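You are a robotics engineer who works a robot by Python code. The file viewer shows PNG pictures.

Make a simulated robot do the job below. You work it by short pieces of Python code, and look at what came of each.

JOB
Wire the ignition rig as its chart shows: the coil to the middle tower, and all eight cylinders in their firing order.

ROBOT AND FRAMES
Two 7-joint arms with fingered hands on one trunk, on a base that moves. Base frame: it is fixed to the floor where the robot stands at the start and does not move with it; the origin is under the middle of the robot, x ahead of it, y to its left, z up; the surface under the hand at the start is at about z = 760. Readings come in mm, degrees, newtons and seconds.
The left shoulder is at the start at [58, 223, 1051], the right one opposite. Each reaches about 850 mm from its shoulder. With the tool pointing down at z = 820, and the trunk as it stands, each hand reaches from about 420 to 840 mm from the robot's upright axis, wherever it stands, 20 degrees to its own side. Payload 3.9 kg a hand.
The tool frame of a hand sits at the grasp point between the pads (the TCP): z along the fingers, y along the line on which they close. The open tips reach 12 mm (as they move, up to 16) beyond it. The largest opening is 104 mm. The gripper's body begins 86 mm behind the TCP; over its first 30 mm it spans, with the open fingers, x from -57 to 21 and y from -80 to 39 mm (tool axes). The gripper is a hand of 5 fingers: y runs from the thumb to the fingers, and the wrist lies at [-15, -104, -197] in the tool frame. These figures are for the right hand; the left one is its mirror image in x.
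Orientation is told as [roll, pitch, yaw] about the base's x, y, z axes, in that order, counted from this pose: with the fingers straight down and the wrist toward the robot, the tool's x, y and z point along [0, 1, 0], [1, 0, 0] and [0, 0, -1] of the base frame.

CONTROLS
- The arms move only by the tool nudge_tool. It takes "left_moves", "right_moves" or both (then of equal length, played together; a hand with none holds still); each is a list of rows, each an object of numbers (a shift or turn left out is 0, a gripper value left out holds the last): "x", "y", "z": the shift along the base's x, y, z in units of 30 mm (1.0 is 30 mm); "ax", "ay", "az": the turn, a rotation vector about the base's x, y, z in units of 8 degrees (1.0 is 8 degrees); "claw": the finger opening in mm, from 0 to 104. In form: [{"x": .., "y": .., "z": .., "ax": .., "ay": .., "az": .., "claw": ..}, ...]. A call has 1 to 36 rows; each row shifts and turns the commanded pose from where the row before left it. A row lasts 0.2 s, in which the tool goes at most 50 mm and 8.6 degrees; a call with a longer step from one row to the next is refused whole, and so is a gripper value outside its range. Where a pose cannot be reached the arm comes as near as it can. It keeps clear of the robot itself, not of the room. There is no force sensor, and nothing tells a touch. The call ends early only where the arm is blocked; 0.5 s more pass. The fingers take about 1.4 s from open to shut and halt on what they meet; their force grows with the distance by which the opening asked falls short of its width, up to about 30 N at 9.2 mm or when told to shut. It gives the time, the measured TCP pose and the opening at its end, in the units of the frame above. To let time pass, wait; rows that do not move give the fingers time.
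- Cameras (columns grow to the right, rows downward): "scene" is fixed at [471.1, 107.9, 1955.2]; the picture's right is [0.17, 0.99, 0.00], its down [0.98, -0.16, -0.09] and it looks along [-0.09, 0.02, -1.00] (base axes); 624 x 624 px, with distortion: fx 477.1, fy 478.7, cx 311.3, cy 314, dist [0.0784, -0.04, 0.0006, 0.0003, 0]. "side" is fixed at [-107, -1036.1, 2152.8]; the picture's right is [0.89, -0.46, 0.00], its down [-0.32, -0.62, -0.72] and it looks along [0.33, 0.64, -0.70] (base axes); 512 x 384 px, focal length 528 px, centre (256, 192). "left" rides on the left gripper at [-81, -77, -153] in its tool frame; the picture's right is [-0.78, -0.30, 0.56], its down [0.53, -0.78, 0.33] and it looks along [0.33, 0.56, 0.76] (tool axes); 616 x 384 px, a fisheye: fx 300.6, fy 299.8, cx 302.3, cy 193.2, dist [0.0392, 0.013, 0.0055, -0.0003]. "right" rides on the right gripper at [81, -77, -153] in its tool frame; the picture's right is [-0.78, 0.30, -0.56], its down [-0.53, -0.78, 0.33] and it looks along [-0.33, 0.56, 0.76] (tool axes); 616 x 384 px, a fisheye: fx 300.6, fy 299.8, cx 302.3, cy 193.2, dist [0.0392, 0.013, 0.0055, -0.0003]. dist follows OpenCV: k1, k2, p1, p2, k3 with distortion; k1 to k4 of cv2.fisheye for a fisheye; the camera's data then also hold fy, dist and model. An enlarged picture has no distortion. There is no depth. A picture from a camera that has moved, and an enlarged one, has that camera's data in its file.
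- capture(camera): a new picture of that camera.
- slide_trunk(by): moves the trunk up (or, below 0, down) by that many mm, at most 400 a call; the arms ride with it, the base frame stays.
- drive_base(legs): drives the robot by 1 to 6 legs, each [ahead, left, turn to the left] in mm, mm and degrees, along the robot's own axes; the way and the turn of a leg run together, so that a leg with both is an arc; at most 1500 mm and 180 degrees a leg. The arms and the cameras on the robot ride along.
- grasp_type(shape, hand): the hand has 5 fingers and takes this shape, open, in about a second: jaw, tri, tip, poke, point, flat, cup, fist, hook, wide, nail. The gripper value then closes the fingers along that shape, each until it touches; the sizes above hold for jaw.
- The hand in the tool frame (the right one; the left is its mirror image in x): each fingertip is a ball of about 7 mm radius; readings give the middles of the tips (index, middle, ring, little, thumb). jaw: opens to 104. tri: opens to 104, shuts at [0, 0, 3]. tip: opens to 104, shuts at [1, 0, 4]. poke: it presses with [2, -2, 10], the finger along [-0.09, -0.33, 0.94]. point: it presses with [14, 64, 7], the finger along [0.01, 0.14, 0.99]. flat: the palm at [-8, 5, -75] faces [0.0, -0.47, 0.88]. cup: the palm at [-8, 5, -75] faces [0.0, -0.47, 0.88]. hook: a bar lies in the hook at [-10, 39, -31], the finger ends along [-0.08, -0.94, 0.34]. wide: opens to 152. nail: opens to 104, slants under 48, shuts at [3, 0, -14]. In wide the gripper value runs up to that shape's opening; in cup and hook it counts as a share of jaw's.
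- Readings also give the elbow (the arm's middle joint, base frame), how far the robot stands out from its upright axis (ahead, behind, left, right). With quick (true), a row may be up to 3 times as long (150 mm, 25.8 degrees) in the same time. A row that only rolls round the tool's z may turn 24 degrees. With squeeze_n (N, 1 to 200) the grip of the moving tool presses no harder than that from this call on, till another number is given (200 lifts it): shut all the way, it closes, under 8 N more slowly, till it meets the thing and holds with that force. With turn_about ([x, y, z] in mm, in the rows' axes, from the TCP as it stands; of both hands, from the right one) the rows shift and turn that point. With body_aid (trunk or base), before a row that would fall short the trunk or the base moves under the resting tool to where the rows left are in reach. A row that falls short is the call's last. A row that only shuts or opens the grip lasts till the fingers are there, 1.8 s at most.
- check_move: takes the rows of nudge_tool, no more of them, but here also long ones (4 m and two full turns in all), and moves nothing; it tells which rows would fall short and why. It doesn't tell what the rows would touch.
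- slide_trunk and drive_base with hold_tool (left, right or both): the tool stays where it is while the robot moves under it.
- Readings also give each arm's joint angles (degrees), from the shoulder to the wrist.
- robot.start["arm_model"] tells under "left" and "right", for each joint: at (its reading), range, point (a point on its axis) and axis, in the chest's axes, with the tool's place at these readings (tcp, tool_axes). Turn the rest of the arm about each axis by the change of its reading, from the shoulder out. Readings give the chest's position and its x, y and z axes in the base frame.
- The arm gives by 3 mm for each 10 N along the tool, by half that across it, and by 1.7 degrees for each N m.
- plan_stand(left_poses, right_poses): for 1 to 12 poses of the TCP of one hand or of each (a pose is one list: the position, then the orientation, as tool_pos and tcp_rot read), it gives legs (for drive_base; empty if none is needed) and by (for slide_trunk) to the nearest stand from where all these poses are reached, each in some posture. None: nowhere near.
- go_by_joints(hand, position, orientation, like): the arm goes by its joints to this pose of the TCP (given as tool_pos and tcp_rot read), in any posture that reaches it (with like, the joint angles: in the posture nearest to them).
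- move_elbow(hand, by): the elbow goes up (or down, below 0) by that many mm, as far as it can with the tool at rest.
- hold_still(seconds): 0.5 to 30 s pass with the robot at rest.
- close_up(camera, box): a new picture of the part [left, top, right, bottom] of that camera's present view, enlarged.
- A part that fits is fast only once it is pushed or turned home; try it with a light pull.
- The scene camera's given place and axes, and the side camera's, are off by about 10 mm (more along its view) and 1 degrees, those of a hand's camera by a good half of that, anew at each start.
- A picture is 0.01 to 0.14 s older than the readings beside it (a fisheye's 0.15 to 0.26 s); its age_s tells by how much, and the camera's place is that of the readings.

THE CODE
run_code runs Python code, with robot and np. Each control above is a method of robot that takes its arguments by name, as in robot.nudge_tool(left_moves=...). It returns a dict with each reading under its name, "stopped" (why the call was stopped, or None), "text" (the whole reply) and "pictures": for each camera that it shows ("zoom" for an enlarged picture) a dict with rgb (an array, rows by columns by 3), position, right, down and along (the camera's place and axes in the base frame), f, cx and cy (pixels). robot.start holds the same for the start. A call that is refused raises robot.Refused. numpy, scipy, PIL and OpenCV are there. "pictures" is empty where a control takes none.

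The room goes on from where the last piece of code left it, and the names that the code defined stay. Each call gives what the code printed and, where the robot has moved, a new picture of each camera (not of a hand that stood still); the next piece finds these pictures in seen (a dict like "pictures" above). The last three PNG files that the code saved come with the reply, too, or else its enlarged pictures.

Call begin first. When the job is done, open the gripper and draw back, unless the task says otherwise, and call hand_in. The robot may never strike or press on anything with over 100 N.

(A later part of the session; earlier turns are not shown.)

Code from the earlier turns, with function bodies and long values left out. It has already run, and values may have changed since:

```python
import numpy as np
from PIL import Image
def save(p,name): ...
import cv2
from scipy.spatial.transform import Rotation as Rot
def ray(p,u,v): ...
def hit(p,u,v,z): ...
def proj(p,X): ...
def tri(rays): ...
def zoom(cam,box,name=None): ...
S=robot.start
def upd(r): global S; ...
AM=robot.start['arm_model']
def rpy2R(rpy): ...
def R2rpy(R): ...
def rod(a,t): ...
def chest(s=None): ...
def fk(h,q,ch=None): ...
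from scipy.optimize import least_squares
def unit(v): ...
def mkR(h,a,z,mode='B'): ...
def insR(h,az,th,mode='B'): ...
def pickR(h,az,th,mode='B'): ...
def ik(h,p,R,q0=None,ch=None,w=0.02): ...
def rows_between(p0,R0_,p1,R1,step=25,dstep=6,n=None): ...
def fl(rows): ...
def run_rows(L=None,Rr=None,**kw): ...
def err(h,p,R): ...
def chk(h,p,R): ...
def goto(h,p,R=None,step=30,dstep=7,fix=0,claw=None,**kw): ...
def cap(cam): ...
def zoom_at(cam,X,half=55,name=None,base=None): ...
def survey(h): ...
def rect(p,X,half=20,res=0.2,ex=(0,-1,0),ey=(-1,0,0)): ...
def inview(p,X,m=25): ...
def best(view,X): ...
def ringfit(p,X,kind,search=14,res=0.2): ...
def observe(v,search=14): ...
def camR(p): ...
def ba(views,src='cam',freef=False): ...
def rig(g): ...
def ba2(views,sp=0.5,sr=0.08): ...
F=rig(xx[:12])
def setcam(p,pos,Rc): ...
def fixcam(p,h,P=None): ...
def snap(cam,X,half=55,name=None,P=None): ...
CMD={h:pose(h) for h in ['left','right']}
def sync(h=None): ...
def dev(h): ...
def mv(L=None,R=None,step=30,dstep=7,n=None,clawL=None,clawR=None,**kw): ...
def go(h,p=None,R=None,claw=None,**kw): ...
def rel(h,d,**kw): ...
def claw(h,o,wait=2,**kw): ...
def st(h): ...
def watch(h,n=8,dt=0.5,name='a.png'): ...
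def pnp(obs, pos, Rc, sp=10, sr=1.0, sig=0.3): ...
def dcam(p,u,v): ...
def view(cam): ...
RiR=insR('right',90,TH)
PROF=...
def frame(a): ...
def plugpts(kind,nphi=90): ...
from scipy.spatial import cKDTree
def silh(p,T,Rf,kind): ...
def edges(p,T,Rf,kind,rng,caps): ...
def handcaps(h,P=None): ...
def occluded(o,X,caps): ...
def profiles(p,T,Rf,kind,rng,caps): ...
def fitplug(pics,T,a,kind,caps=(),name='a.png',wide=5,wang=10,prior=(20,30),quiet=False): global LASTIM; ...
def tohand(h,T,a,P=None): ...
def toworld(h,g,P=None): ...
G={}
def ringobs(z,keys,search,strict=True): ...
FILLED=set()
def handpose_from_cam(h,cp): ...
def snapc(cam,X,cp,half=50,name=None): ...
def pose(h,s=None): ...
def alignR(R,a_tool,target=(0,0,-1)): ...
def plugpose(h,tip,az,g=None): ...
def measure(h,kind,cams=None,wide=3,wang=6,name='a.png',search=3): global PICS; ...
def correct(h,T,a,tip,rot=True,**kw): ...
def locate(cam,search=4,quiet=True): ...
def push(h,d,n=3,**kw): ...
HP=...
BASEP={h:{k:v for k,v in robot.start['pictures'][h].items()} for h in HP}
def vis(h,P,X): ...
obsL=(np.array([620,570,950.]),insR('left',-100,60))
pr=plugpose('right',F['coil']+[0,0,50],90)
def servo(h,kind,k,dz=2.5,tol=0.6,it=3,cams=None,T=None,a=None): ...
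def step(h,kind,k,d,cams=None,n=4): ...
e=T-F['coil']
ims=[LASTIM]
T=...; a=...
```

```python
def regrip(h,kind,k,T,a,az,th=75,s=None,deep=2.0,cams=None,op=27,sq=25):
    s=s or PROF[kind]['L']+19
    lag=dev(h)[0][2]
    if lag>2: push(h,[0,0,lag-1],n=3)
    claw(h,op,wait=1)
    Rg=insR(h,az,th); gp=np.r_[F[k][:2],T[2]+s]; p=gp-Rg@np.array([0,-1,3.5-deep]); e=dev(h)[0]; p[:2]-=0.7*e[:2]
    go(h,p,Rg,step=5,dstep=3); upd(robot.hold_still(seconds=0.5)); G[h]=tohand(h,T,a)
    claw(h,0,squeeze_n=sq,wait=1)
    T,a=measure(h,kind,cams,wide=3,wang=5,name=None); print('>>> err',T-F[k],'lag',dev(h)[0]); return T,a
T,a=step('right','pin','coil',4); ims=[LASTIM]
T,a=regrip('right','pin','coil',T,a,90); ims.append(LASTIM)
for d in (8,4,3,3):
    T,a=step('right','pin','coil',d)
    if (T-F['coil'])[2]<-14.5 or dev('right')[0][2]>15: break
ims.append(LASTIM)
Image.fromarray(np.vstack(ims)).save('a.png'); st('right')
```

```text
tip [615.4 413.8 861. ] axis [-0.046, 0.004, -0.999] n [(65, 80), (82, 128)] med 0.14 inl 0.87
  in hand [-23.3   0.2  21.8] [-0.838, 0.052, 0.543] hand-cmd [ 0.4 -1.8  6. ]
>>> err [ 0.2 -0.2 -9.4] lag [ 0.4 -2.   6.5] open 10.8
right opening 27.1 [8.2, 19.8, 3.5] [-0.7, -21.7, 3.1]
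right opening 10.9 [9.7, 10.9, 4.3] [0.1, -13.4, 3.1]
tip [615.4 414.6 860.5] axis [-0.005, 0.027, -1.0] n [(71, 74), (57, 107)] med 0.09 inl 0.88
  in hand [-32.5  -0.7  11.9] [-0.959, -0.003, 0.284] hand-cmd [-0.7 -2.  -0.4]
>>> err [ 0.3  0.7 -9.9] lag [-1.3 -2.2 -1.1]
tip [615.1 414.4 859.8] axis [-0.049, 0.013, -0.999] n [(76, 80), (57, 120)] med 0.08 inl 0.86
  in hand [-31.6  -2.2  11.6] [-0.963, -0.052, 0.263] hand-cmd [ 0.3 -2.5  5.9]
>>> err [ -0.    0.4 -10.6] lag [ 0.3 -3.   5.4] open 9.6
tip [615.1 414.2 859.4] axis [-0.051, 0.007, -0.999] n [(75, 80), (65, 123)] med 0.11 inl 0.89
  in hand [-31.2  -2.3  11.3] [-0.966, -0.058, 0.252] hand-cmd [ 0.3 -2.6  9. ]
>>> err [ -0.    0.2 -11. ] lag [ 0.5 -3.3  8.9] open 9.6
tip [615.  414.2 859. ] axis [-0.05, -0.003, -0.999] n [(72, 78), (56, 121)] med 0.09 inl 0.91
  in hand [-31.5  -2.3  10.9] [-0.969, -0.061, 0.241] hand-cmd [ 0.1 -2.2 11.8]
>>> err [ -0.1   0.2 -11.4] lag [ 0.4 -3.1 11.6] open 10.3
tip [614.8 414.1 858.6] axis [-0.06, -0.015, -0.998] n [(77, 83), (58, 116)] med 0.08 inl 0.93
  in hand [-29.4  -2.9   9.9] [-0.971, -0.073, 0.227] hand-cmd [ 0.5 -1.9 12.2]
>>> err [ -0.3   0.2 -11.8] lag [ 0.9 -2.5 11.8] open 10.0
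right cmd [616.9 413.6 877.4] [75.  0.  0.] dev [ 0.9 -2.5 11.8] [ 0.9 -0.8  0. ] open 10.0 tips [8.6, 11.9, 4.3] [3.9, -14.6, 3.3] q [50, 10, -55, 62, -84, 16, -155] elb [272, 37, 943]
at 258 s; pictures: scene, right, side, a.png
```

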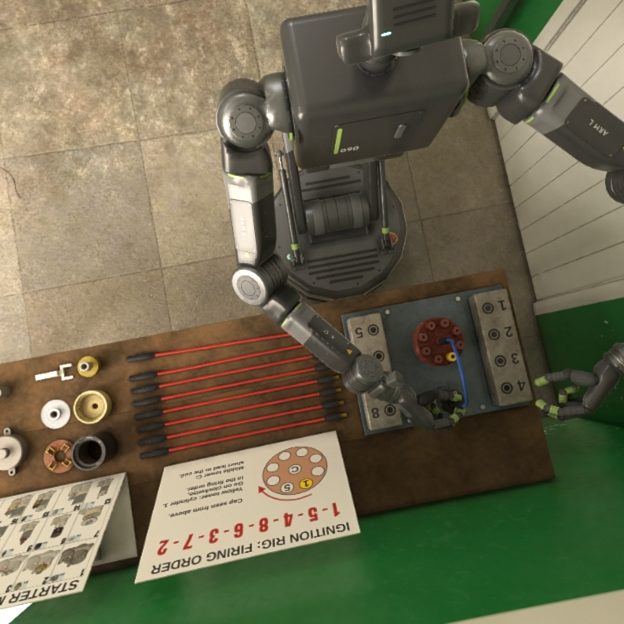

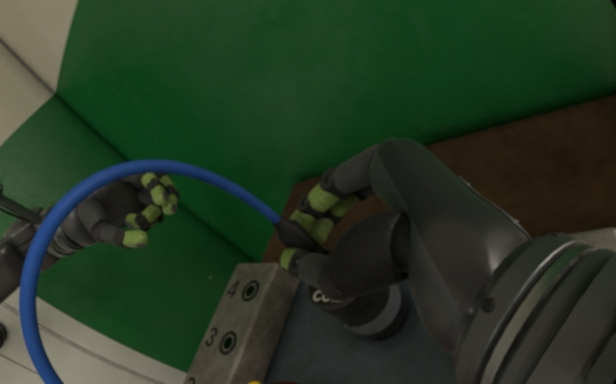

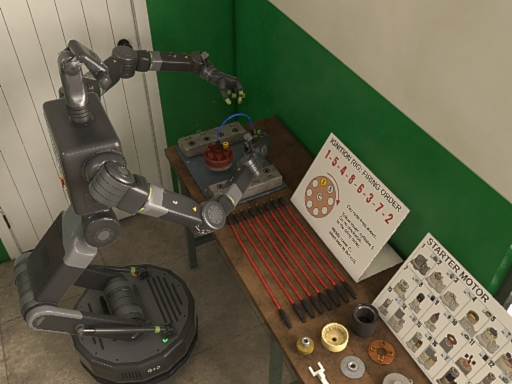

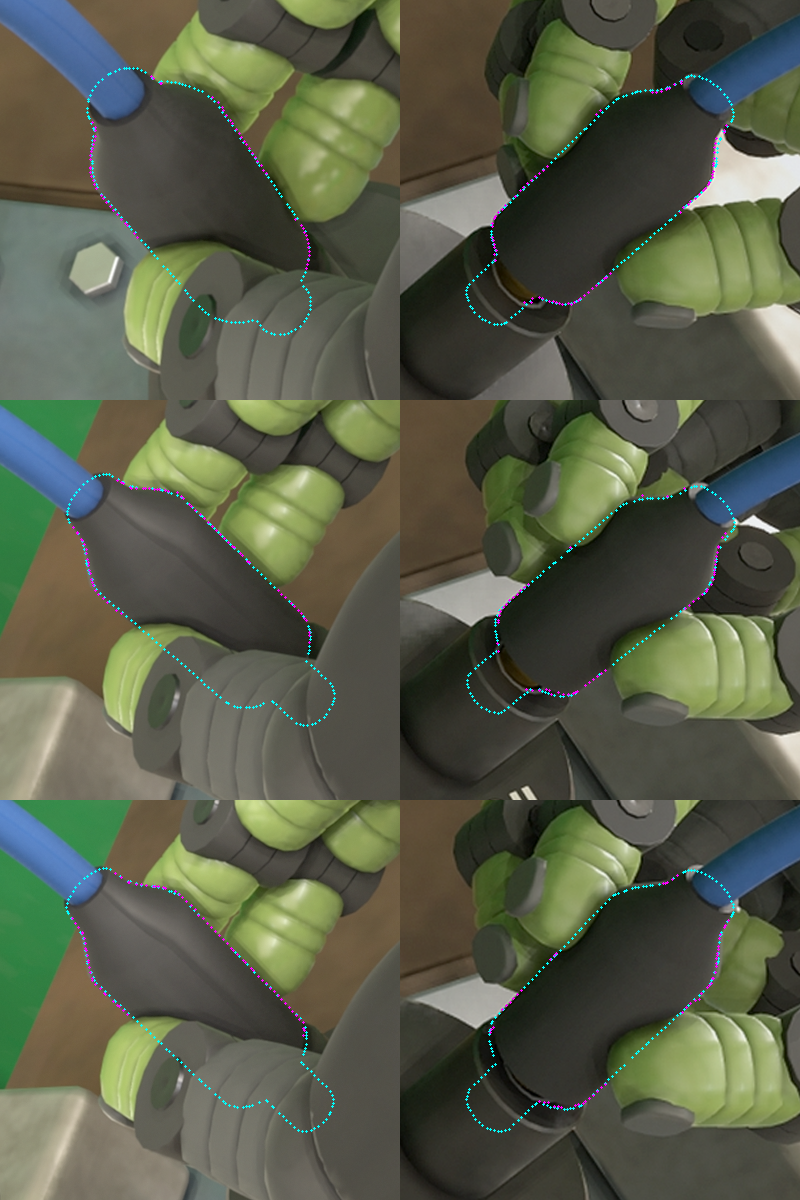

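```python
def wiggle(h,r=2.0,turns=2,dz=0,n=6):
    pts=[np.zeros(3)]+[np.array([r*np.cos(t),r*np.sin(t),0]) for t in np.arange(turns*n)*2*np.pi/n]+[np.zeros(3)]
    pts=[q+[0,0,-dz*i/(len(pts)-1)] for i,q in enumerate(pts)]
    rows=[dict(zip('xyz',(b-a_)/30)) for a_,b in zip(pts[:-1],pts[1:])]
    r_=run_rows(**{'L' if h=='left' else 'Rr':rows}); CMD[h]=(CMD[h][0]+[0,0,-dz],CMD[h][1])
    if r_.get('stopped'): print(r_['text'][:300]); sync(h)
T,a=step('right','pin','coil',[-3,0,0]); ims=[LASTIM]
wiggle('right',2.5,2)
T,a=step('right','pin','coil',[0,0,0]); ims.append(LASTIM)
Image.fromarray(np.vstack(ims)).save('a.png'); st('right')
```

```text
tip [614.9 414.1 857.7] axis [-0.04, -0.002, -0.999] n [(72, 81), (52, 120)] med 0.08 inl 0.92
  in hand [-29.3  -1.7   9.8] [-0.969, -0.053, 0.24] hand-cmd [ 2.4 -1.8 11.1]
>>> err [ -0.2   0.2 -12.7] lag [ 3.2 -2.3 10.2] open 10.2
tip [615.1 414.1 853.6] axis [-0.01, 0.001, -1.0] n [(75, 79), (63, 110)] med 0.1 inl 0.89
  in hand [-29.8  -0.4  10.3] [-0.969, -0.021, 0.248] hand-cmd [ 1.2 -2.1  7.6]
>>> err [ -0.1   0.2 -16.8] lag [ 2.2 -2.8  6.6] open 10.2
right cmd [613.9 413.6 877.4] [75.  0.  0.] dev [ 2.2 -2.8  6.6] [ 0.6 -0.7  0. ] open 10.2 tips [8.8, 12.0, 4.5] [2.4, -12.4, 3.2] q [50, 10, -56, 63, -85, 15, -154] elb [270, 30, 945]
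at 264 s; pictures: scene, right, side, a.png
```

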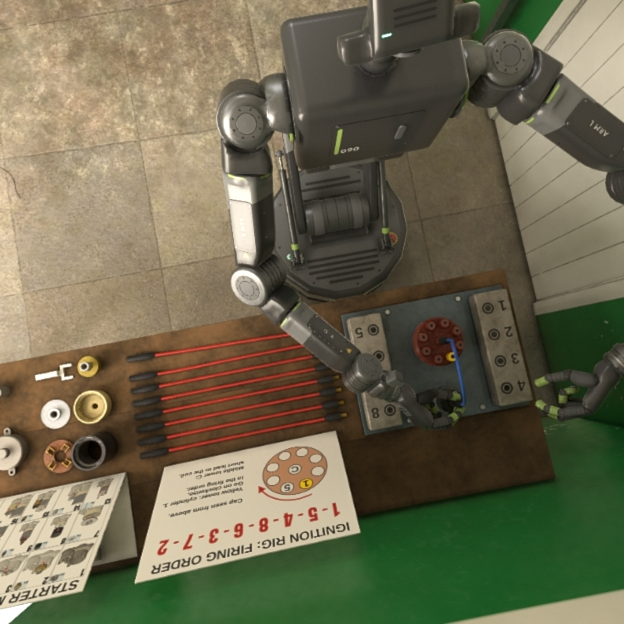

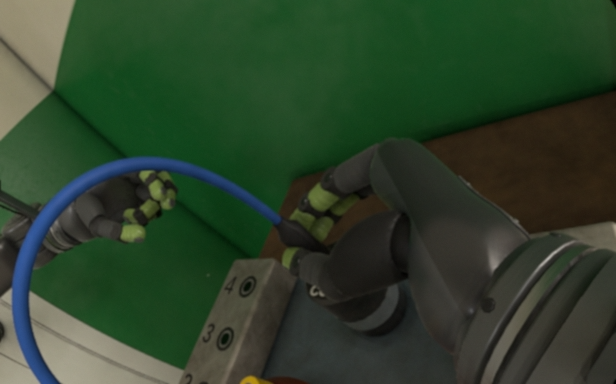

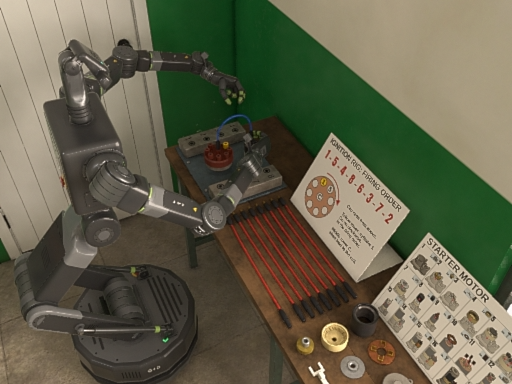

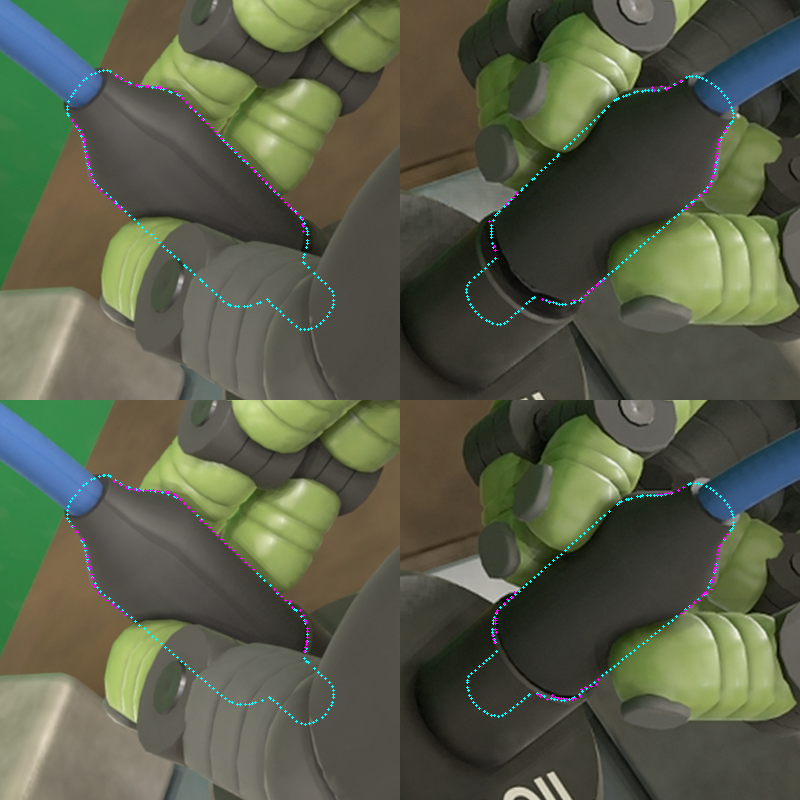

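```python
T,a=step('right','pin','coil',[1,0,-3]); ims=[LASTIM]
T,a=step('right','pin','coil',[0,0,9.5]); ims.append(LASTIM)
T,a=step('right','pin','coil',[0,0,4]); ims.append(LASTIM)
T,a=step('right','pin','coil',[0,0,-5])
Image.fromarray(np.vstack(ims)).save('a.png'); st('right')
```

```text
tip [614.9 414.3 853.8] axis [-0.019, -0.008, -1.0] n [(82, 85), (60, 114)] med 0.09 inl 0.91
  in hand [-29.5  -1.1   9.6] [-0.971, -0.036, 0.237] hand-cmd [ 0.5 -1.4 10.5]
>>> err [ -0.3   0.3 -16.6] lag [ 1.5 -2.6  9.4] open 10.7
tip [615.4 413.9 854.3] axis [-0.013, 0.008, -1.0] n [(77, 80), (67, 118)] med 0.08 inl 0.89
  in hand [-30.3  -0.5  10.4] [-0.965, -0.019, 0.261] hand-cmd [ 0.9 -2.   2.4]
>>> err [  0.3  -0.  -16.1] lag [ 1.8 -2.8  1.8] open 10.6
tip [615.2 412.7 852.7] axis [-0.01, 0.001, -1.0] n [(80, 82), (63, 118)] med 0.1 inl 0.94
  in hand [-31.   -0.1  10.8] [-0.965, -0.014, 0.261] hand-cmd [ 0.3 -3.2 -2.4]
>>> err [  0.1  -1.2 -17.6] lag [ 0.3 -3.2 -2.4] open 10.5
tip [615.  414.  853.9] axis [-0.015, 0.004, -1.0] n [(79, 82), (56, 112)] med 0.09 inl 0.96
  in hand [-29.8  -0.6  10.5] [-0.966, -0.019, 0.256] hand-cmd [ 0.6 -2.2  2.5]
>>> err [ -0.1   0.  -16.5] lag [ 0.6 -2.6  1.3] open 9.9
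right cmd [614.9 413.6 882.9] [75.  0.  0.] dev [ 0.6 -2.6  1.3] [ 0.3 -0.2  0. ] open 9.9 tips [10.3, 11.7, 4.6] [2.6, -12.6, 3.3] q [50, 11, -57, 63, -86, 15, -151] elb [270, 32, 946]
at 270 s; pictures: scene, side, a.png
```

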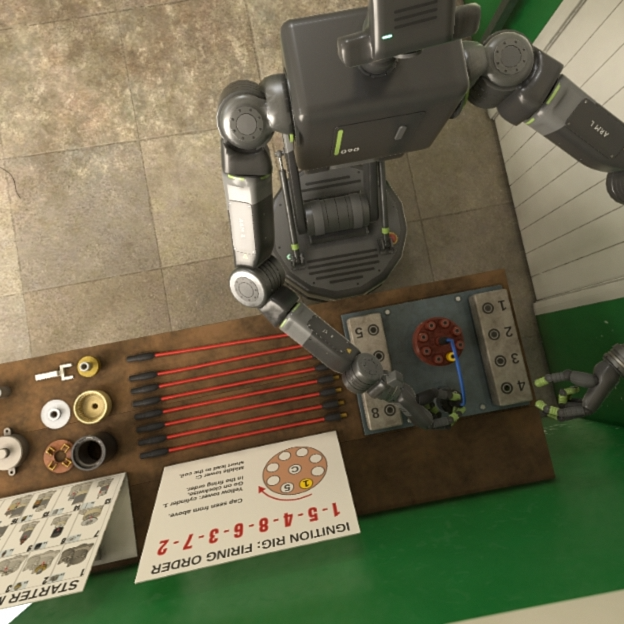

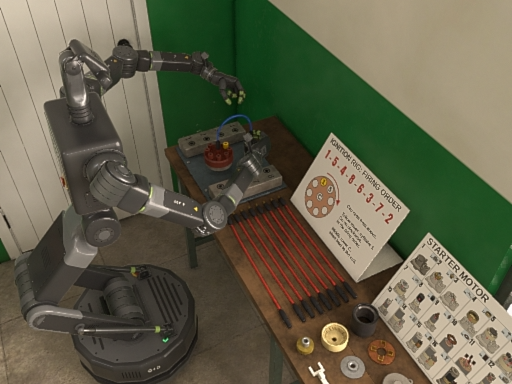

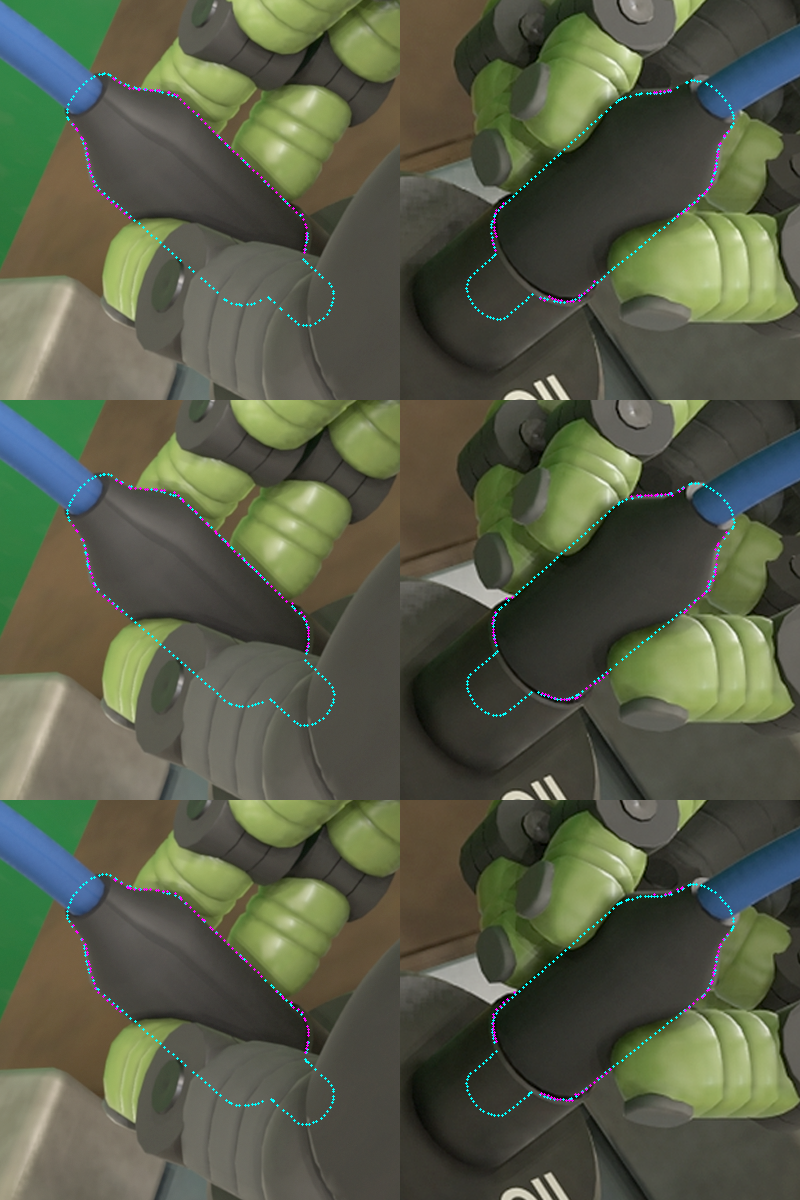

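```python
FILLED.add('coil')
claw('right',28,wait=1); rel('right',[0,-45,15],step=8)
go('right',[590,270,950],RiR,step=20); go('right',[450,250,940],RiR,step=20)
Rg=insR('left',-90,72); T=F['C']+[0,0,-14.7]; a=np.array([0,0,-1.])
p=T+[0,0,35]-Rg@np.array([0,-1,1.5])
go('left',[490,540,930],Rg,step=20); go('left',p+[0,35,8],Rg,step=15); upd(robot.hold_still(seconds=0.5))
G['left']=tohand('left',T,a); T,a=measure('left','pin',['left','right','side'],name=None); print(T-F['C'],dev('left')); ims=[LASTIM]
e=dev('left')[0]
go('left',p-[e[0],e[1],0],Rg,step=8); upd(robot.hold_still(seconds=0.5)); G['left']=tohand('left',T,a)
claw('left',0,squeeze_n=25,wait=1)
T,a=measure('left','pin',['left','right','side'],name=None); print(T-F['C'],dev('left')); ims.append(LASTIM)
Image.fromarray(np.vstack(ims)).save('a.png')
```

```text
right opening 27.8 [9.0, 20.6, 3.7] [-0.2, -22.3, 2.8]
tip [475.4 413.5 855.6] axis [-0.002, -0.007, -1.0] n [(92, 102), (120, 158), (100, 153)] med 0.14 inl 0.81
  in hand [27.5 -2.6 47.5] [0.948, -0.004, 0.319] hand-cmd [ 1.8  0.1 -2.6]
[  0.2  -0.  -14.8] (array([ 0.9,  0.3, -1.6]), array([ 0.2, -0.1, -0.1]))
left opening 9.6 [-10.0, 8.5, 4.3] [-0.4, -14.0, 1.6]
tip [475.5 413.8 855.7] axis [0.01, -0.017, -1.0] n [(59, 74), (73, 112), (50, 99)] med 0.11 inl 0.79
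  in hand [36.1 -1.6 10.4] [0.944, 0.0, 0.331] hand-cmd [ 1.4 -2.3  2.1]
[  0.3   0.2 -14.7] (array([ 0.1, -1.9,  2.2]), array([ 0.3, -0.4, -0.2]))
at 286 s; pictures: scene, right, left, side, a.png
```

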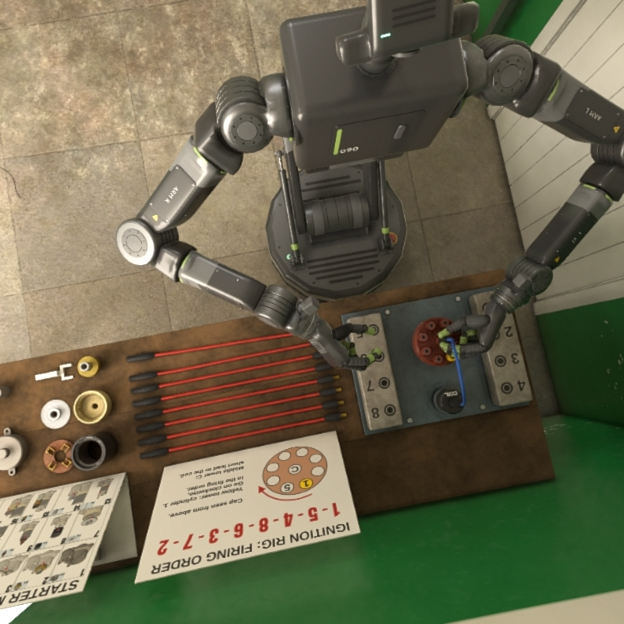

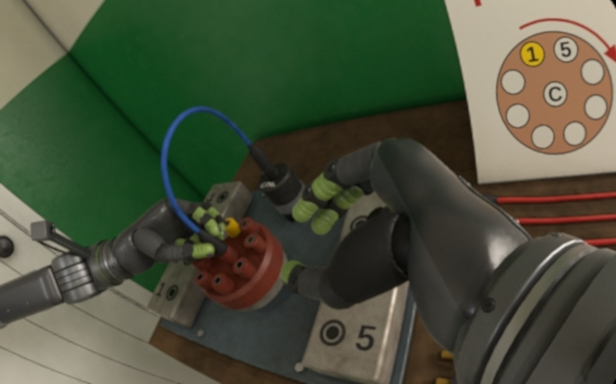

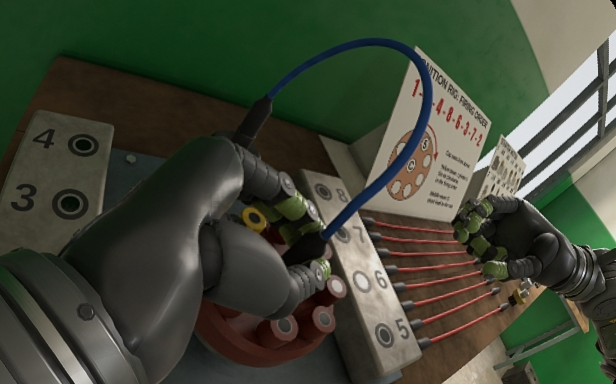

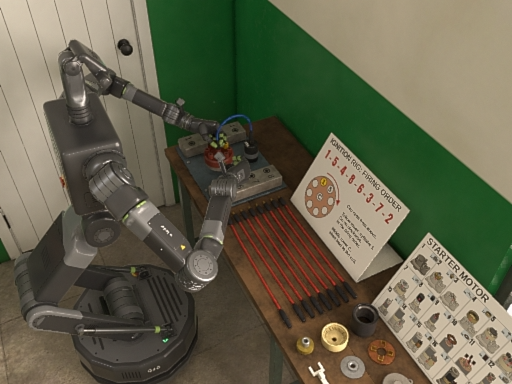

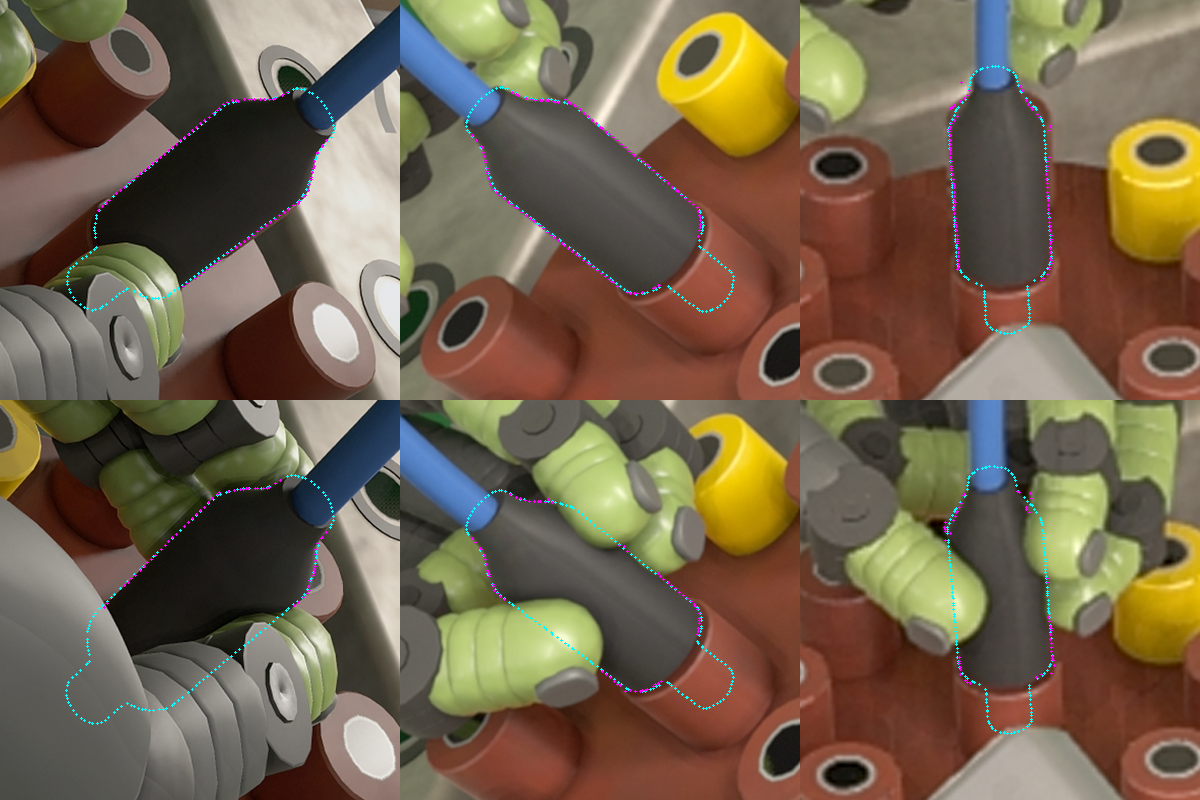

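```python
C3=['left','right','side']
T,a=step('left','pin','C',[-1.5,0,-9],C3); ims=[]
wiggle('left',2.5,2,dz=1)
T,a=step('left','pin','C',[0,0,0],C3); ims.append(LASTIM)
T,a=step('left','pin','C',[0,0,10],C3); ims.append(LASTIM)
Image.fromarray(np.vstack(ims)).save('a.png'); st('left')
```

```text
tip [475.5 413.8 855.1] axis [0.036, -0.001, -0.999] n [(55, 77), (67, 114), (59, 99)] med 0.14 inl 0.73
  in hand [34.8 -0.9  9.5] [0.95, 0.017, 0.311] hand-cmd [ 2.  -2.6  9. ]
>>> err [  0.3   0.2 -15.3] lag [ 1.7 -2.6  9.9] open 9.7
tip [475.8 413.2 854.6] axis [0.032, -0.012, -0.999] n [(57, 78), (68, 107), (55, 95)] med 0.15 inl 0.76
  in hand [34.4 -0.4 10. ] [0.946, 0.015, 0.324] hand-cmd [ 1.9 -2.7  9.2]
>>> err [  0.6  -0.3 -15.8] lag [ 0.8 -2.2  9.1] open 9.2
tip [475.6 413.5 854.5] axis [0.031, -0.006, -1.0] n [(61, 79), (69, 108), (55, 96)] med 0.13 inl 0.77
  in hand [35.3 -0.3  9.9] [0.947, 0.023, 0.319] hand-cmd [ 1.9 -2.8 -0.1]
>>> err [  0.5  -0.  -15.9] lag [ 0.7 -3.1  0.2] open 9.2
left cmd [473.7 414.6 891.2] [-72.   0.   0.] dev [ 0.7 -3.1  0.2] [ 0.1 -0.3  0. ] open 9.2 tips [-9.4, 8.9, 3.7] [-0.3, -13.4, 2.1] q [50, 61, -77, 105, 13, 6, 128] elb [161, 801, 1041]
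at 293 s; pictures: scene, side, a.png
```

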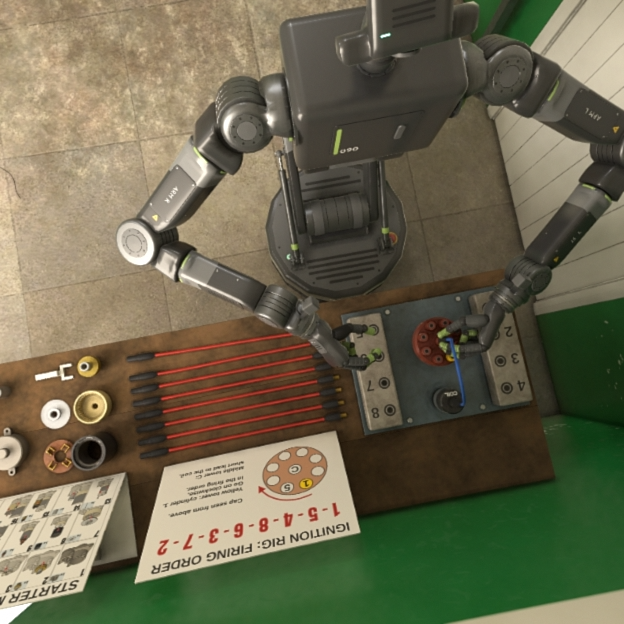

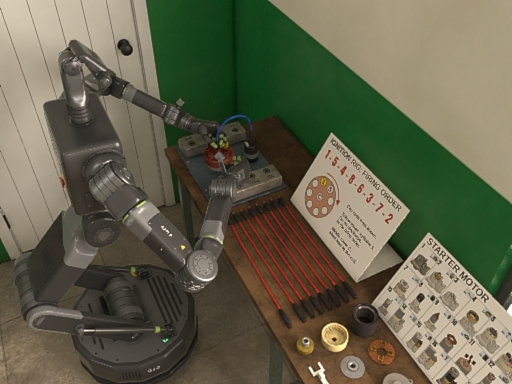

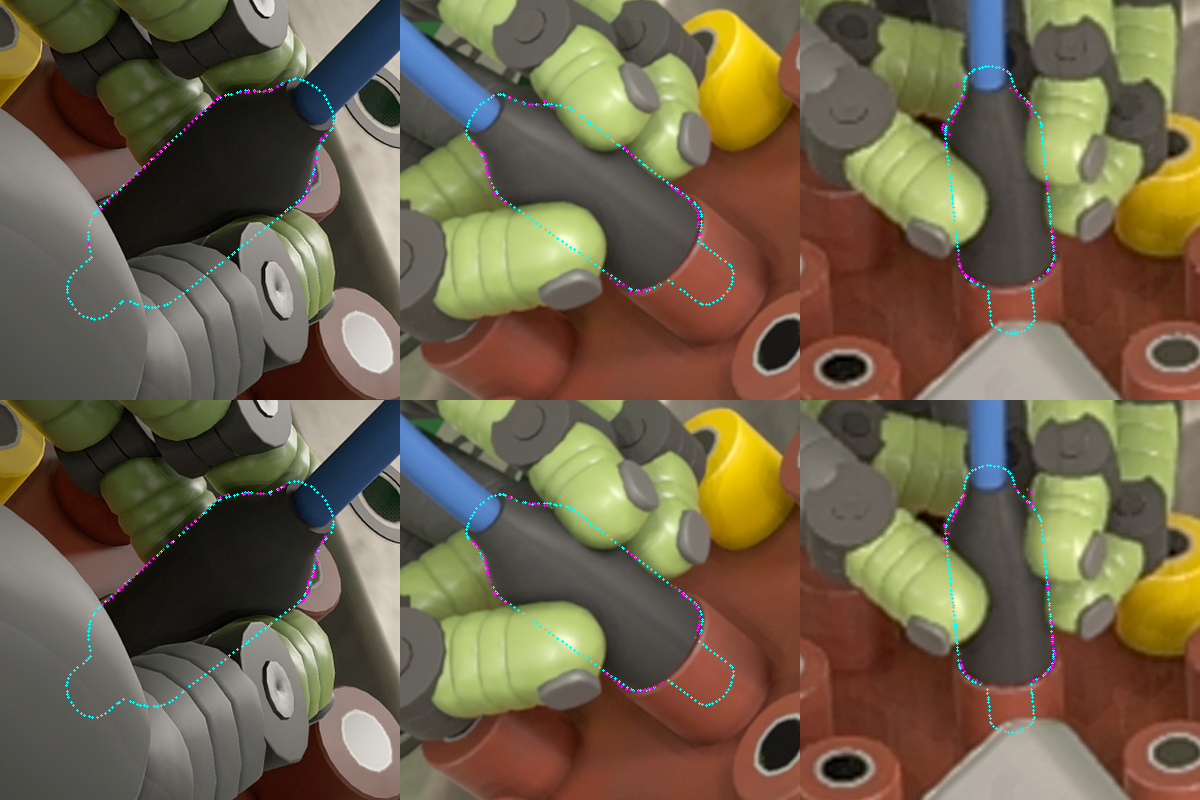

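```python
claw('left',28,wait=1); rel('left',[0,45,12],step=8)
go('left',[480,540,960],insR('left',-90,60),step=20)
mv(L=([470,520,1100],rpy2R([-25,0,0])),R=([450,100,1000],rpy2R([20,0,0])),step=25)
def base(): return np.array(S['robot x, y, heading'],float)
def drive_to(x,y,hd=0,hold=None):
    b=base(); t=np.radians(b[2]); d=np.array([x,y])-b[:2]
    kw={'hold_tool':hold} if hold else {}
    r=upd(robot.drive_base(legs=[[float(d[0]*np.cos(t)+d[1]*np.sin(t)),float(-d[0]*np.sin(t)+d[1]*np.cos(t)),float(hd-b[2])]],**kw))
    if r.get('stopped'): print(r['text'][:300])
    upd(robot.hold_still(seconds=1.5)); sync(); print('base',base())
def handsph(h,p,R,op=20):
    e=op/2+7; C=[((0,-e,3),(0,-e-11,-16),8.3),((0,-e-11,-16),(0,-42,-48),10.5),((0,-42,-48),(0,-42,-85),16)]
    for x in (8.7,-8.7): C+=[((x,e,4),(x,e+10,-12),7.5),((x,e+10,-12),(x,e+17,-38),8.5),((x,e+17,-38),(x,22,-85),10)]
    C+=[((-27,22,-85),(-26,20,-45),9),((-26,20,-45),(-25,-4,-47),9),((-44,15,-90),(-42,15,-55),9),((-42,15,-55),(-38,-6,-55),8),((8,20,-88),(-44,15,-92),14),((-5,-10,-100),(-5,-50,-125),26),((-30,-10,-100),(-25,-50,-125),26),((-15,-55,-130),(-15,-104,-197),45),((81,-77,-153),(81,-80,-160),26),((75,-80,-160),(20,-85,-170),11)]
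    P=[];rr=[]
    for a_,b_,r in C:
        a_,b_=np.array(a_,float),np.array(b_,float); n=max(2,int(np.linalg.norm(b_-a_)/(r*0.6))+1)
        for t in np.linspace(0,1,n): P.append(a_+(b_-a_)*t); rr.append(r)
    P=np.array(P); 
    if h=='left': P[:,0]*=-1
    return p+P@R.T,np.array(rr)
def sd_box(P,lo,hi):
    q=np.maximum(np.array(lo)-P,P-np.array(hi)); return np.linalg.norm(np.maximum(q,0),axis=1)+np.minimum(q.max(1),0)
def sd_cyl(P,c,r,ztop):
    q=np.stack([np.hypot(P[:,0]-c[0],P[:,1]-c[1])-r,P[:,2]-ztop],1); return np.linalg.norm(np.maximum(q,0),axis=1)+np.minimum(q.max(1),0)
CABLES={}
def clear(h,p,R,op=20,skip=()):
    P,r=handsph(h,np.array(p,float),R,op); o={}
    o['table']=sd_box(P,[323,-900,700],[850,630,760.4]); o['headR']=sd_box(P,[383,228,700],[647,296,815.4]); o['headL']=sd_box(P,[383,531,700],[647,599,815.4])
    o['cap']=sd_cyl(P,F['C'],56,852); o['coilbody']=sd_cyl(P,F['coil'],30,852)
    n=unit([-250,0,148]); o['chart']=np.maximum((P-[657,0,760])@n,np.maximum(np.maximum(P[:,1]-148,-285-P[:,1]),P[:,2]-1015)); o['wall']=860-P[:,0]; o['door']=1040-P[:,1]
    for k in F:
        if k in skip: continue
        if k in FILLED: o[k]=sd_cyl(P,F[k],9,F[k][2]+40)
        elif k[0]!='w': o[k]=sd_cyl(P,F[k],9.5,F[k][2])
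    for k,c in CABLES.items(): o['cab'+str(k)]=cKDTree(c).query(P)[0]-3
    o={k:float((v-r).min()) for k,v in o.items()}
    return [(k,round(v,1)) for k,v in sorted(o.items(),key=lambda t:t[1])[:4]]
def arch(A,B,L,n=40,g=0.0):
    A,B=np.array(A,float),np.array(B,float); d=B-A; c=np.hypot(*d[:2]); u=np.r_[d[:2]/c,0]; ds=L/n
    from scipy.optimize import minimize
    f=lambda t:(np.diff(np.r_[np.pi/2,t,-np.pi/2])**2).sum()/ds+g*np.cumsum(np.sin(t)).sum()*ds*ds
    s=minimize(f,np.linspace(np.pi/2,-np.pi/2,n),constraints=[{'type':'eq','fun':lambda t:np.array([np.cos(t).sum()*ds-c,np.sin(t).sum()*ds-d[2]])/100}],method='SLSQP',options={'ftol':1e-10,'maxiter':300}); t=s.x
    return np.vstack([A,A+np.cumsum(np.cos(t))[:,None]*ds*u+np.cumsum(np.sin(t))[:,None]*ds*np.array([0,0,1.])])
CABLES['b']=arch(F['C']+[0,0,41],F['coil']+[0,0,41],280); print(CABLES['b'][:,2].max())
zoom('side',[170,90,290,180],'a.png'); zoom('scene',[380,290,520,430],'b.png')
drive_to(-20,-70); st('left'); st('right')
```

```text
left opening 28.2 [-8.7, 21.7, 3.0] [-0.1, -21.9, 3.2]
!! left dev [   8.5   13.1 -114.2] [-28.3  -0.2  -0.5] time: 299.9
left_tool_pos: [478.5, 533.1, 985.8]
left_tcp_rot: [-53.3, -0.3, -0.4]
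left_opening: 28.1
left_shape: tri
left_fingertips: [[-8.7, 21.7, 3.0], [9.2, 21.0, 4.4], [25.1, -7.8, -55.0], [36.5, -7.8, -62.0], [-0.1, -21.9, 3.2]]
left_joint angles: [129.8, 72.7, -146.6, 110.3, -21.6, 14.2, 173.
!! right dev [  0.2 104.4 -43.8] [32.3  0.  -0.2] time: 299.9
left_tool_pos: [478.5, 533.1, 985.8]
left_tcp_rot: [-53.3, -0.3, -0.4]
left_opening: 28.1
left_shape: tri
left_fingertips: [[-8.7, 21.7, 3.0], [9.2, 21.0, 4.4], [25.1, -7.8, -55.0], [36.5, -7.8, -62.0], [-0.1, -21.9, 3.2]]
left_joint angles: [129.8, 72.7, -146.6, 110.3, -21.6, 14.2, 173.
1014.9812458510077
base [-15.7 -60.8  -0.4]
left cmd [456.2 171.6 986.5] [-53.5  -0.2   0. ] dev [-0. -0. -0.] [-0. -0. -0.] open 26.2 tips [-9.7, 20.9, 3.9] [-0.1, -21.9, 3.2] q [130, 73, -146, 110, -22, 14, 174] elb [104, 471, 1209]
right cmd [ 429.6 -155.   957.4] [52.4  0.   0.1] dev [-0. -0. -0.] [-0. -0. -0.] open 28.2 tips [9.0, 20.6, 3.7] [-0.2, -22.3, 2.8] q [46, 59, -53, 123, -124, 38, -101] elb [137, -558, 1034]
at 304 s; pictures: scene, right, left, side, a.png, b.png
```

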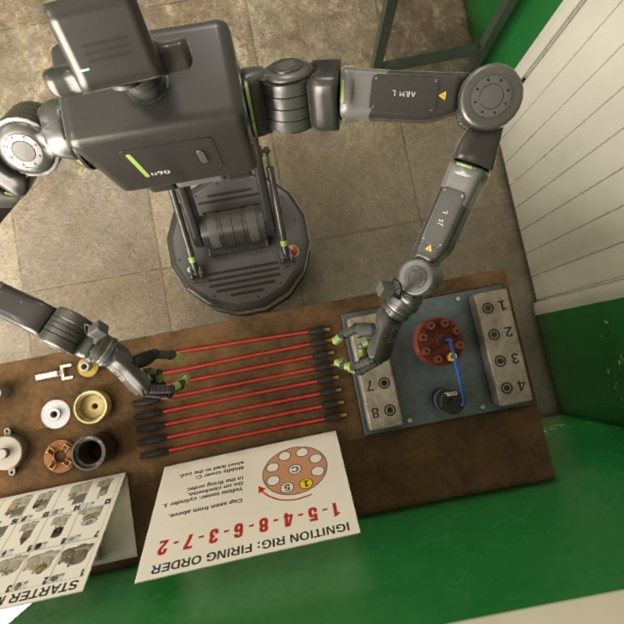

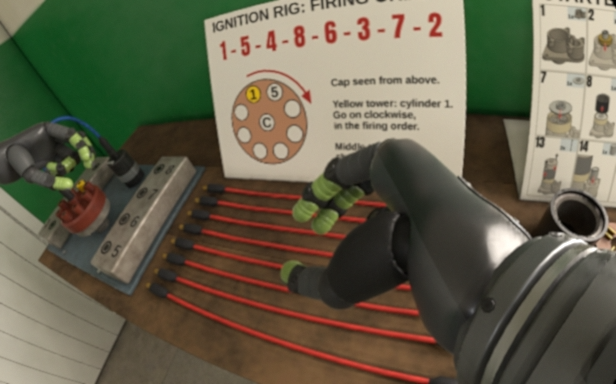

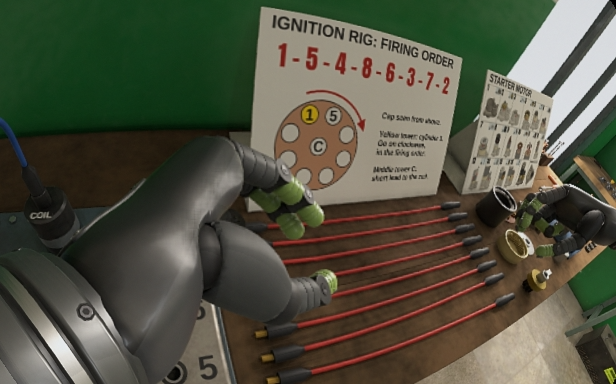

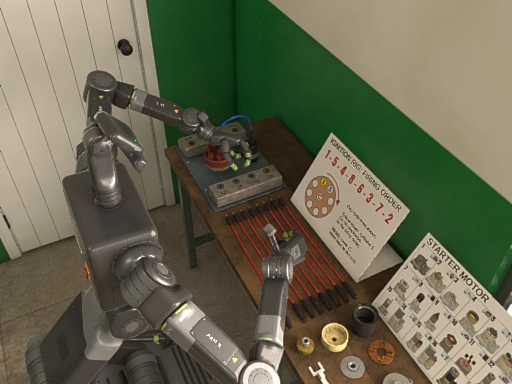

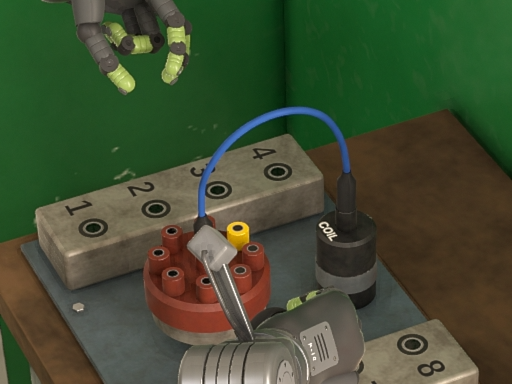

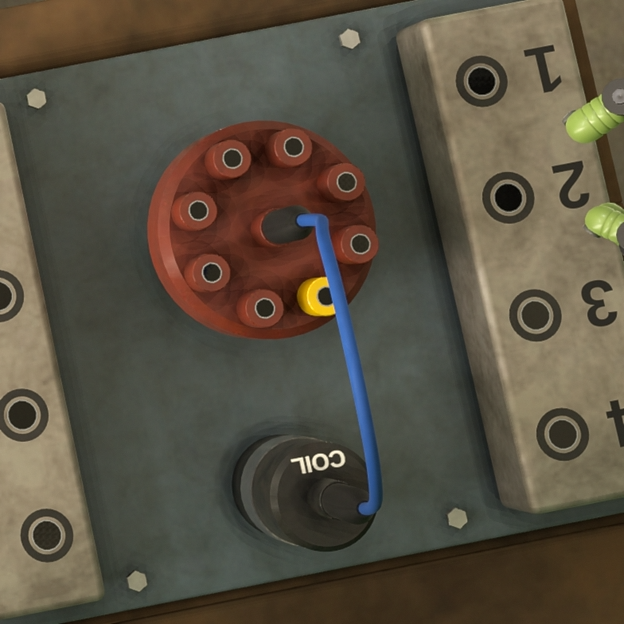

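```python
class Short(Exception): pass
def mv(L=None,R=None,step=30,dstep=7,n=None,clawL=None,clawR=None,tol=7,**kw):
    tg={}
    for h,t in (('left',L),('right',R)):
        if t is not None:
            p,Rm=t; tg[h]=(CMD[h][0] if p is None else np.array(p,float),CMD[h][1] if Rm is None else Rm)
    if n is None: n=max(len(rows_between(*CMD[h],*tg[h],step,dstep)) for h in tg)
    rw={h:rows_between(*CMD[h],*tg[h],n=n) for h in tg}
    if clawL is not None: rw['left'][0]['claw']=clawL
    if clawR is not None: rw['right'][0]['claw']=clawR
    r=run_rows(L=rw.get('left'),Rr=rw.get('right'),**kw); bad=[]
    for h in tg:
        CMD[h]=tg[h]; e,er=dev(h)
        if r.get('stopped') or np.linalg.norm(e)>tol or np.linalg.norm(er)>2.5: bad.append((h,e,er))
    if bad:
        for h in tg: sync(h); st(h)
        print([l for l in r['text'].split('\n') if not l.startswith(('left_','right_','chest','time','trunk','robot x','stands'))]); raise Short(str(bad))
    return r
def chest_at(x,y,hd=0):
    b=base(); cp,cR=chest(); Rz=Rot.from_euler('z',hd-b[2],degrees=True).as_matrix()
    return Rz@(cp-np.r_[b[:2],0])+[x,y,0],Rz@cR
def ik_e(h,p,R,ez,ch=None,q0=None):
    rg=np.array(AM[h]['range']); q0=np.array(q0 if q0 is not None else ([50,45,-30,100,50,-70,50] if h=='left' else [50,45,-30,100,-130,70,-130]),float)
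    def f(q):
        pp,RR,pts,_=fk(h,q,ch); return np.r_[pp-p,200*Rot.from_matrix(RR@R.T).as_rotvec(),0.1*(pts[3][2]-ez)]
    s=least_squares(f,np.clip(q0,rg[:,0]+1,rg[:,1]-1),bounds=(rg[:,0],rg[:,1])); q=s.x
    return q,np.linalg.norm(s.fun[:6]),np.minimum(q-rg[:,0],rg[:,1]-q).min(),fk(h,q,ch)[2][3]
def show(h,name,p,R,b,ezs=(880,960,1050,1130)):
    print(h,name,' | '.join('%s e%.0f m%.0f el%s'%(np.round(q).astype(int).tolist(),e,m,np.round(el).astype(int).tolist()) for q,e,m,el in [ik_e(h,np.array(p,float),R,ez,chest_at(*b)) for ez in ezs]))
E3=(900,1000,1100)
show('left','pick1',[390,141,772],pickR('left',90,82),(-20,-70),E3)
show('left','pick8',[608,141,772],pickR('left',90,82),(-20,-70),E3)
show('right','pick1',[374,-318,772],pickR('right',-90,82),(-20,-70),E3)
show('right','pick8',[608,-318,772],pickR('right',-90,82),(-20,-70),E3)
for by in (150,300):
    show('left','t1 by%d'%by,F['t1']+[0,0,19],insR('left',-100,80),(0,by),E3)
    show('left','high by%d'%by,[500,540,1050],insR('left',-90,80),(0,by),E3)
    show('left','w4 by%d'%by,F['w4']+[0,0,19],insR('left',-80,75),(0,by),E3)
    show('left','t7 by%d'%by,F['t7']+[0,0,19],insR('left',-10,80),(0,by),E3)
    show('right','t5 by%d'%by,F['t5']+[0,0,19],insR('right',100,80),(0,by),E3)
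    show('right','hand by%d'%by,[480,480,1060],insR('right',70,80),(0,by),E3)
```

```text
left pick1 [17, 37, -36, 122, 8, -85, 42] e0 m22 el[80, 340, 900] | [45, 52, -73, 122, 17, -79, 69] e0 m22 el[150, 398, 1000] | [80, 50, -115, 122, 23, -71, 92] e0 m22 el[215, 393, 1100]
left pick8 [39, -2, -2, 70, -9, -69, 0] e0 m21 el[208, 142, 904] | [59, 29, -66, 70, 30, -62, 43] e0 m52 el[251, 293, 1000] | [83, 29, -109, 70, 48, -48, 64] e0 m38 el[288, 297, 1100]
right pick1 [21, 52, -44, 124, -164, 79, -128] e4 m0 el[81, -542, 958] | [34, 58, -62, 125, -164, 76, -116] e0 m0 el[109, -561, 1000] | [77, 59, -113, 125, -160, 68, -92] e0 m4 el[179, -563, 1100]
right pick8 [44, 21, -32, 71, -164, 67, -159] e0 m0 el[218, -402, 936] | [58, 32, -63, 71, -148, 60, -141] e0 m16 el[241, -453, 1000] | [82, 34, -108, 71, -131, 45, -120] e0 m33 el[278, -460, 1100]
left t1 by150 [31, 22, 19, 62, 92, -90, -1] e0 m25 el[176, 503, 900] | [40, 53, -48, 62, 156, -61, -20] e0 m8 el[157, 626, 1000] | [46, 56, -59, 62, 164, -60, -24] e1 m0 el[162, 633, 1018]
left high by150 [39, 30, 34, 73, 86, -100, 22] e1 m15 el[197, 545, 942] | [28, 56, 1, 73, 126, -71, 14] e0 m38 el[116, 644, 1000] | [48, 75, -48, 73, 164, -58, -7] e0 m0 el[98, 685, 1097]
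left w4 by150 [53, 31, 23, 15, 82, -75, -26] e9 m13 el[244, 547, 993] | [56, 33, 9, 8, 94, -74, -29] e9 m6 el[250, 553, 1009] | [60, 33, 20, 2, 83, -74, -33] e9 m0 el[256, 557, 1025]
left t7 by150 [-2, 40, -29, 123, -48, -70, 166] e0 m6 el[13, 576, 900] | [5, 48, -39, 123, -45, -77, 172] e1 m0 el[41, 606, 928] | [5, 49, -40, 123, -44, -78, 172] e3 m0 el[45, 609, 932]
right t5 by150 [37, -9, -41, 64, -106, 25, -155] e0 m14 el[214, -10, 900] | [64, 3, -93, 64, -95, -8, -115] e0 m26 el[309, -69, 1000] | [85, -6, -132, 64, -67, -32, -104] e0 m15 el[340, -25, 1100]
right hand by150 [106, -21, -115, 80, -164, 62, 18] e9 m0 el[314, 62, 1215] | [107, -22, -117, 80, -164, 61, 21] e6 m0 el[311, 65, 1222] | [109, -23, -119, 80, -164, 60, 24] e4 m0 el[307, 69, 1230]
left t1 by300 [25, 30, -18, 80, 111, -54, 6] e0 m53 el[145, 683, 900] | [47, 50, -65, 80, 162, -35, -22] e0 m2 el[182, 760, 1000] | [48, 50, -67, 81, 164, -34, -23] e2 m0 el[184, 762, 1005]
left high by300 [26, 27, 15, 99, 90, -75, 36] e0 m40 el[151, 678, 900] | [26, 58, -14, 99, 122, -44, 26] e0 m42 el[107, 797, 1000] | [56, 74, -60, 99, 162, -30, -3] e0 m2 el[110, 833, 1100]
left w4 by300 [32, 21, 5, 56, 93, -58, -4] e0 m44 el[185, 641, 900] | [46, 45, -58, 56, 164, -35, -28] e0 m0 el[194, 741, 985] | [46, 45, -59, 56, 164, -35, -28] e2 m0 el[194, 742, 987]
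left t7 by300 [-15, -23, -12, 117, -81, -33, 138] e0 m0 el[-53, 390, 866] | [-15, -23, -12, 117, -81, -33, 138] e0 m0 el[-53, 390, 866] | [-15, -23, -12, 117, -81, -33, 138] e1 m0 el[-54, 390, 866]
right t5 by300 [36, 17, -47, 81, -86, 25, -157] e0 m15 el[208, -3, 900] | [50, 24, -70, 82, -53, 10, -172] e2 m0 el[249, -42, 954] | [52, 25, -73, 83, -51, 8, -172] e5 m0 el[256, -46, 964]
right hand by300 [98, 9, -101, 109, -164, 65, -2] e35 m0 el[346, 43, 1186] | [120, -4, -124, 109, -164, 66, 32] e24 m0 el[317, 115, 1294] | [136, -23, -143, 109, -164, 64, 65] e15 m0 el[247, 216, 1350]
at 304 s; pictures: none, as the robot has not moved
```

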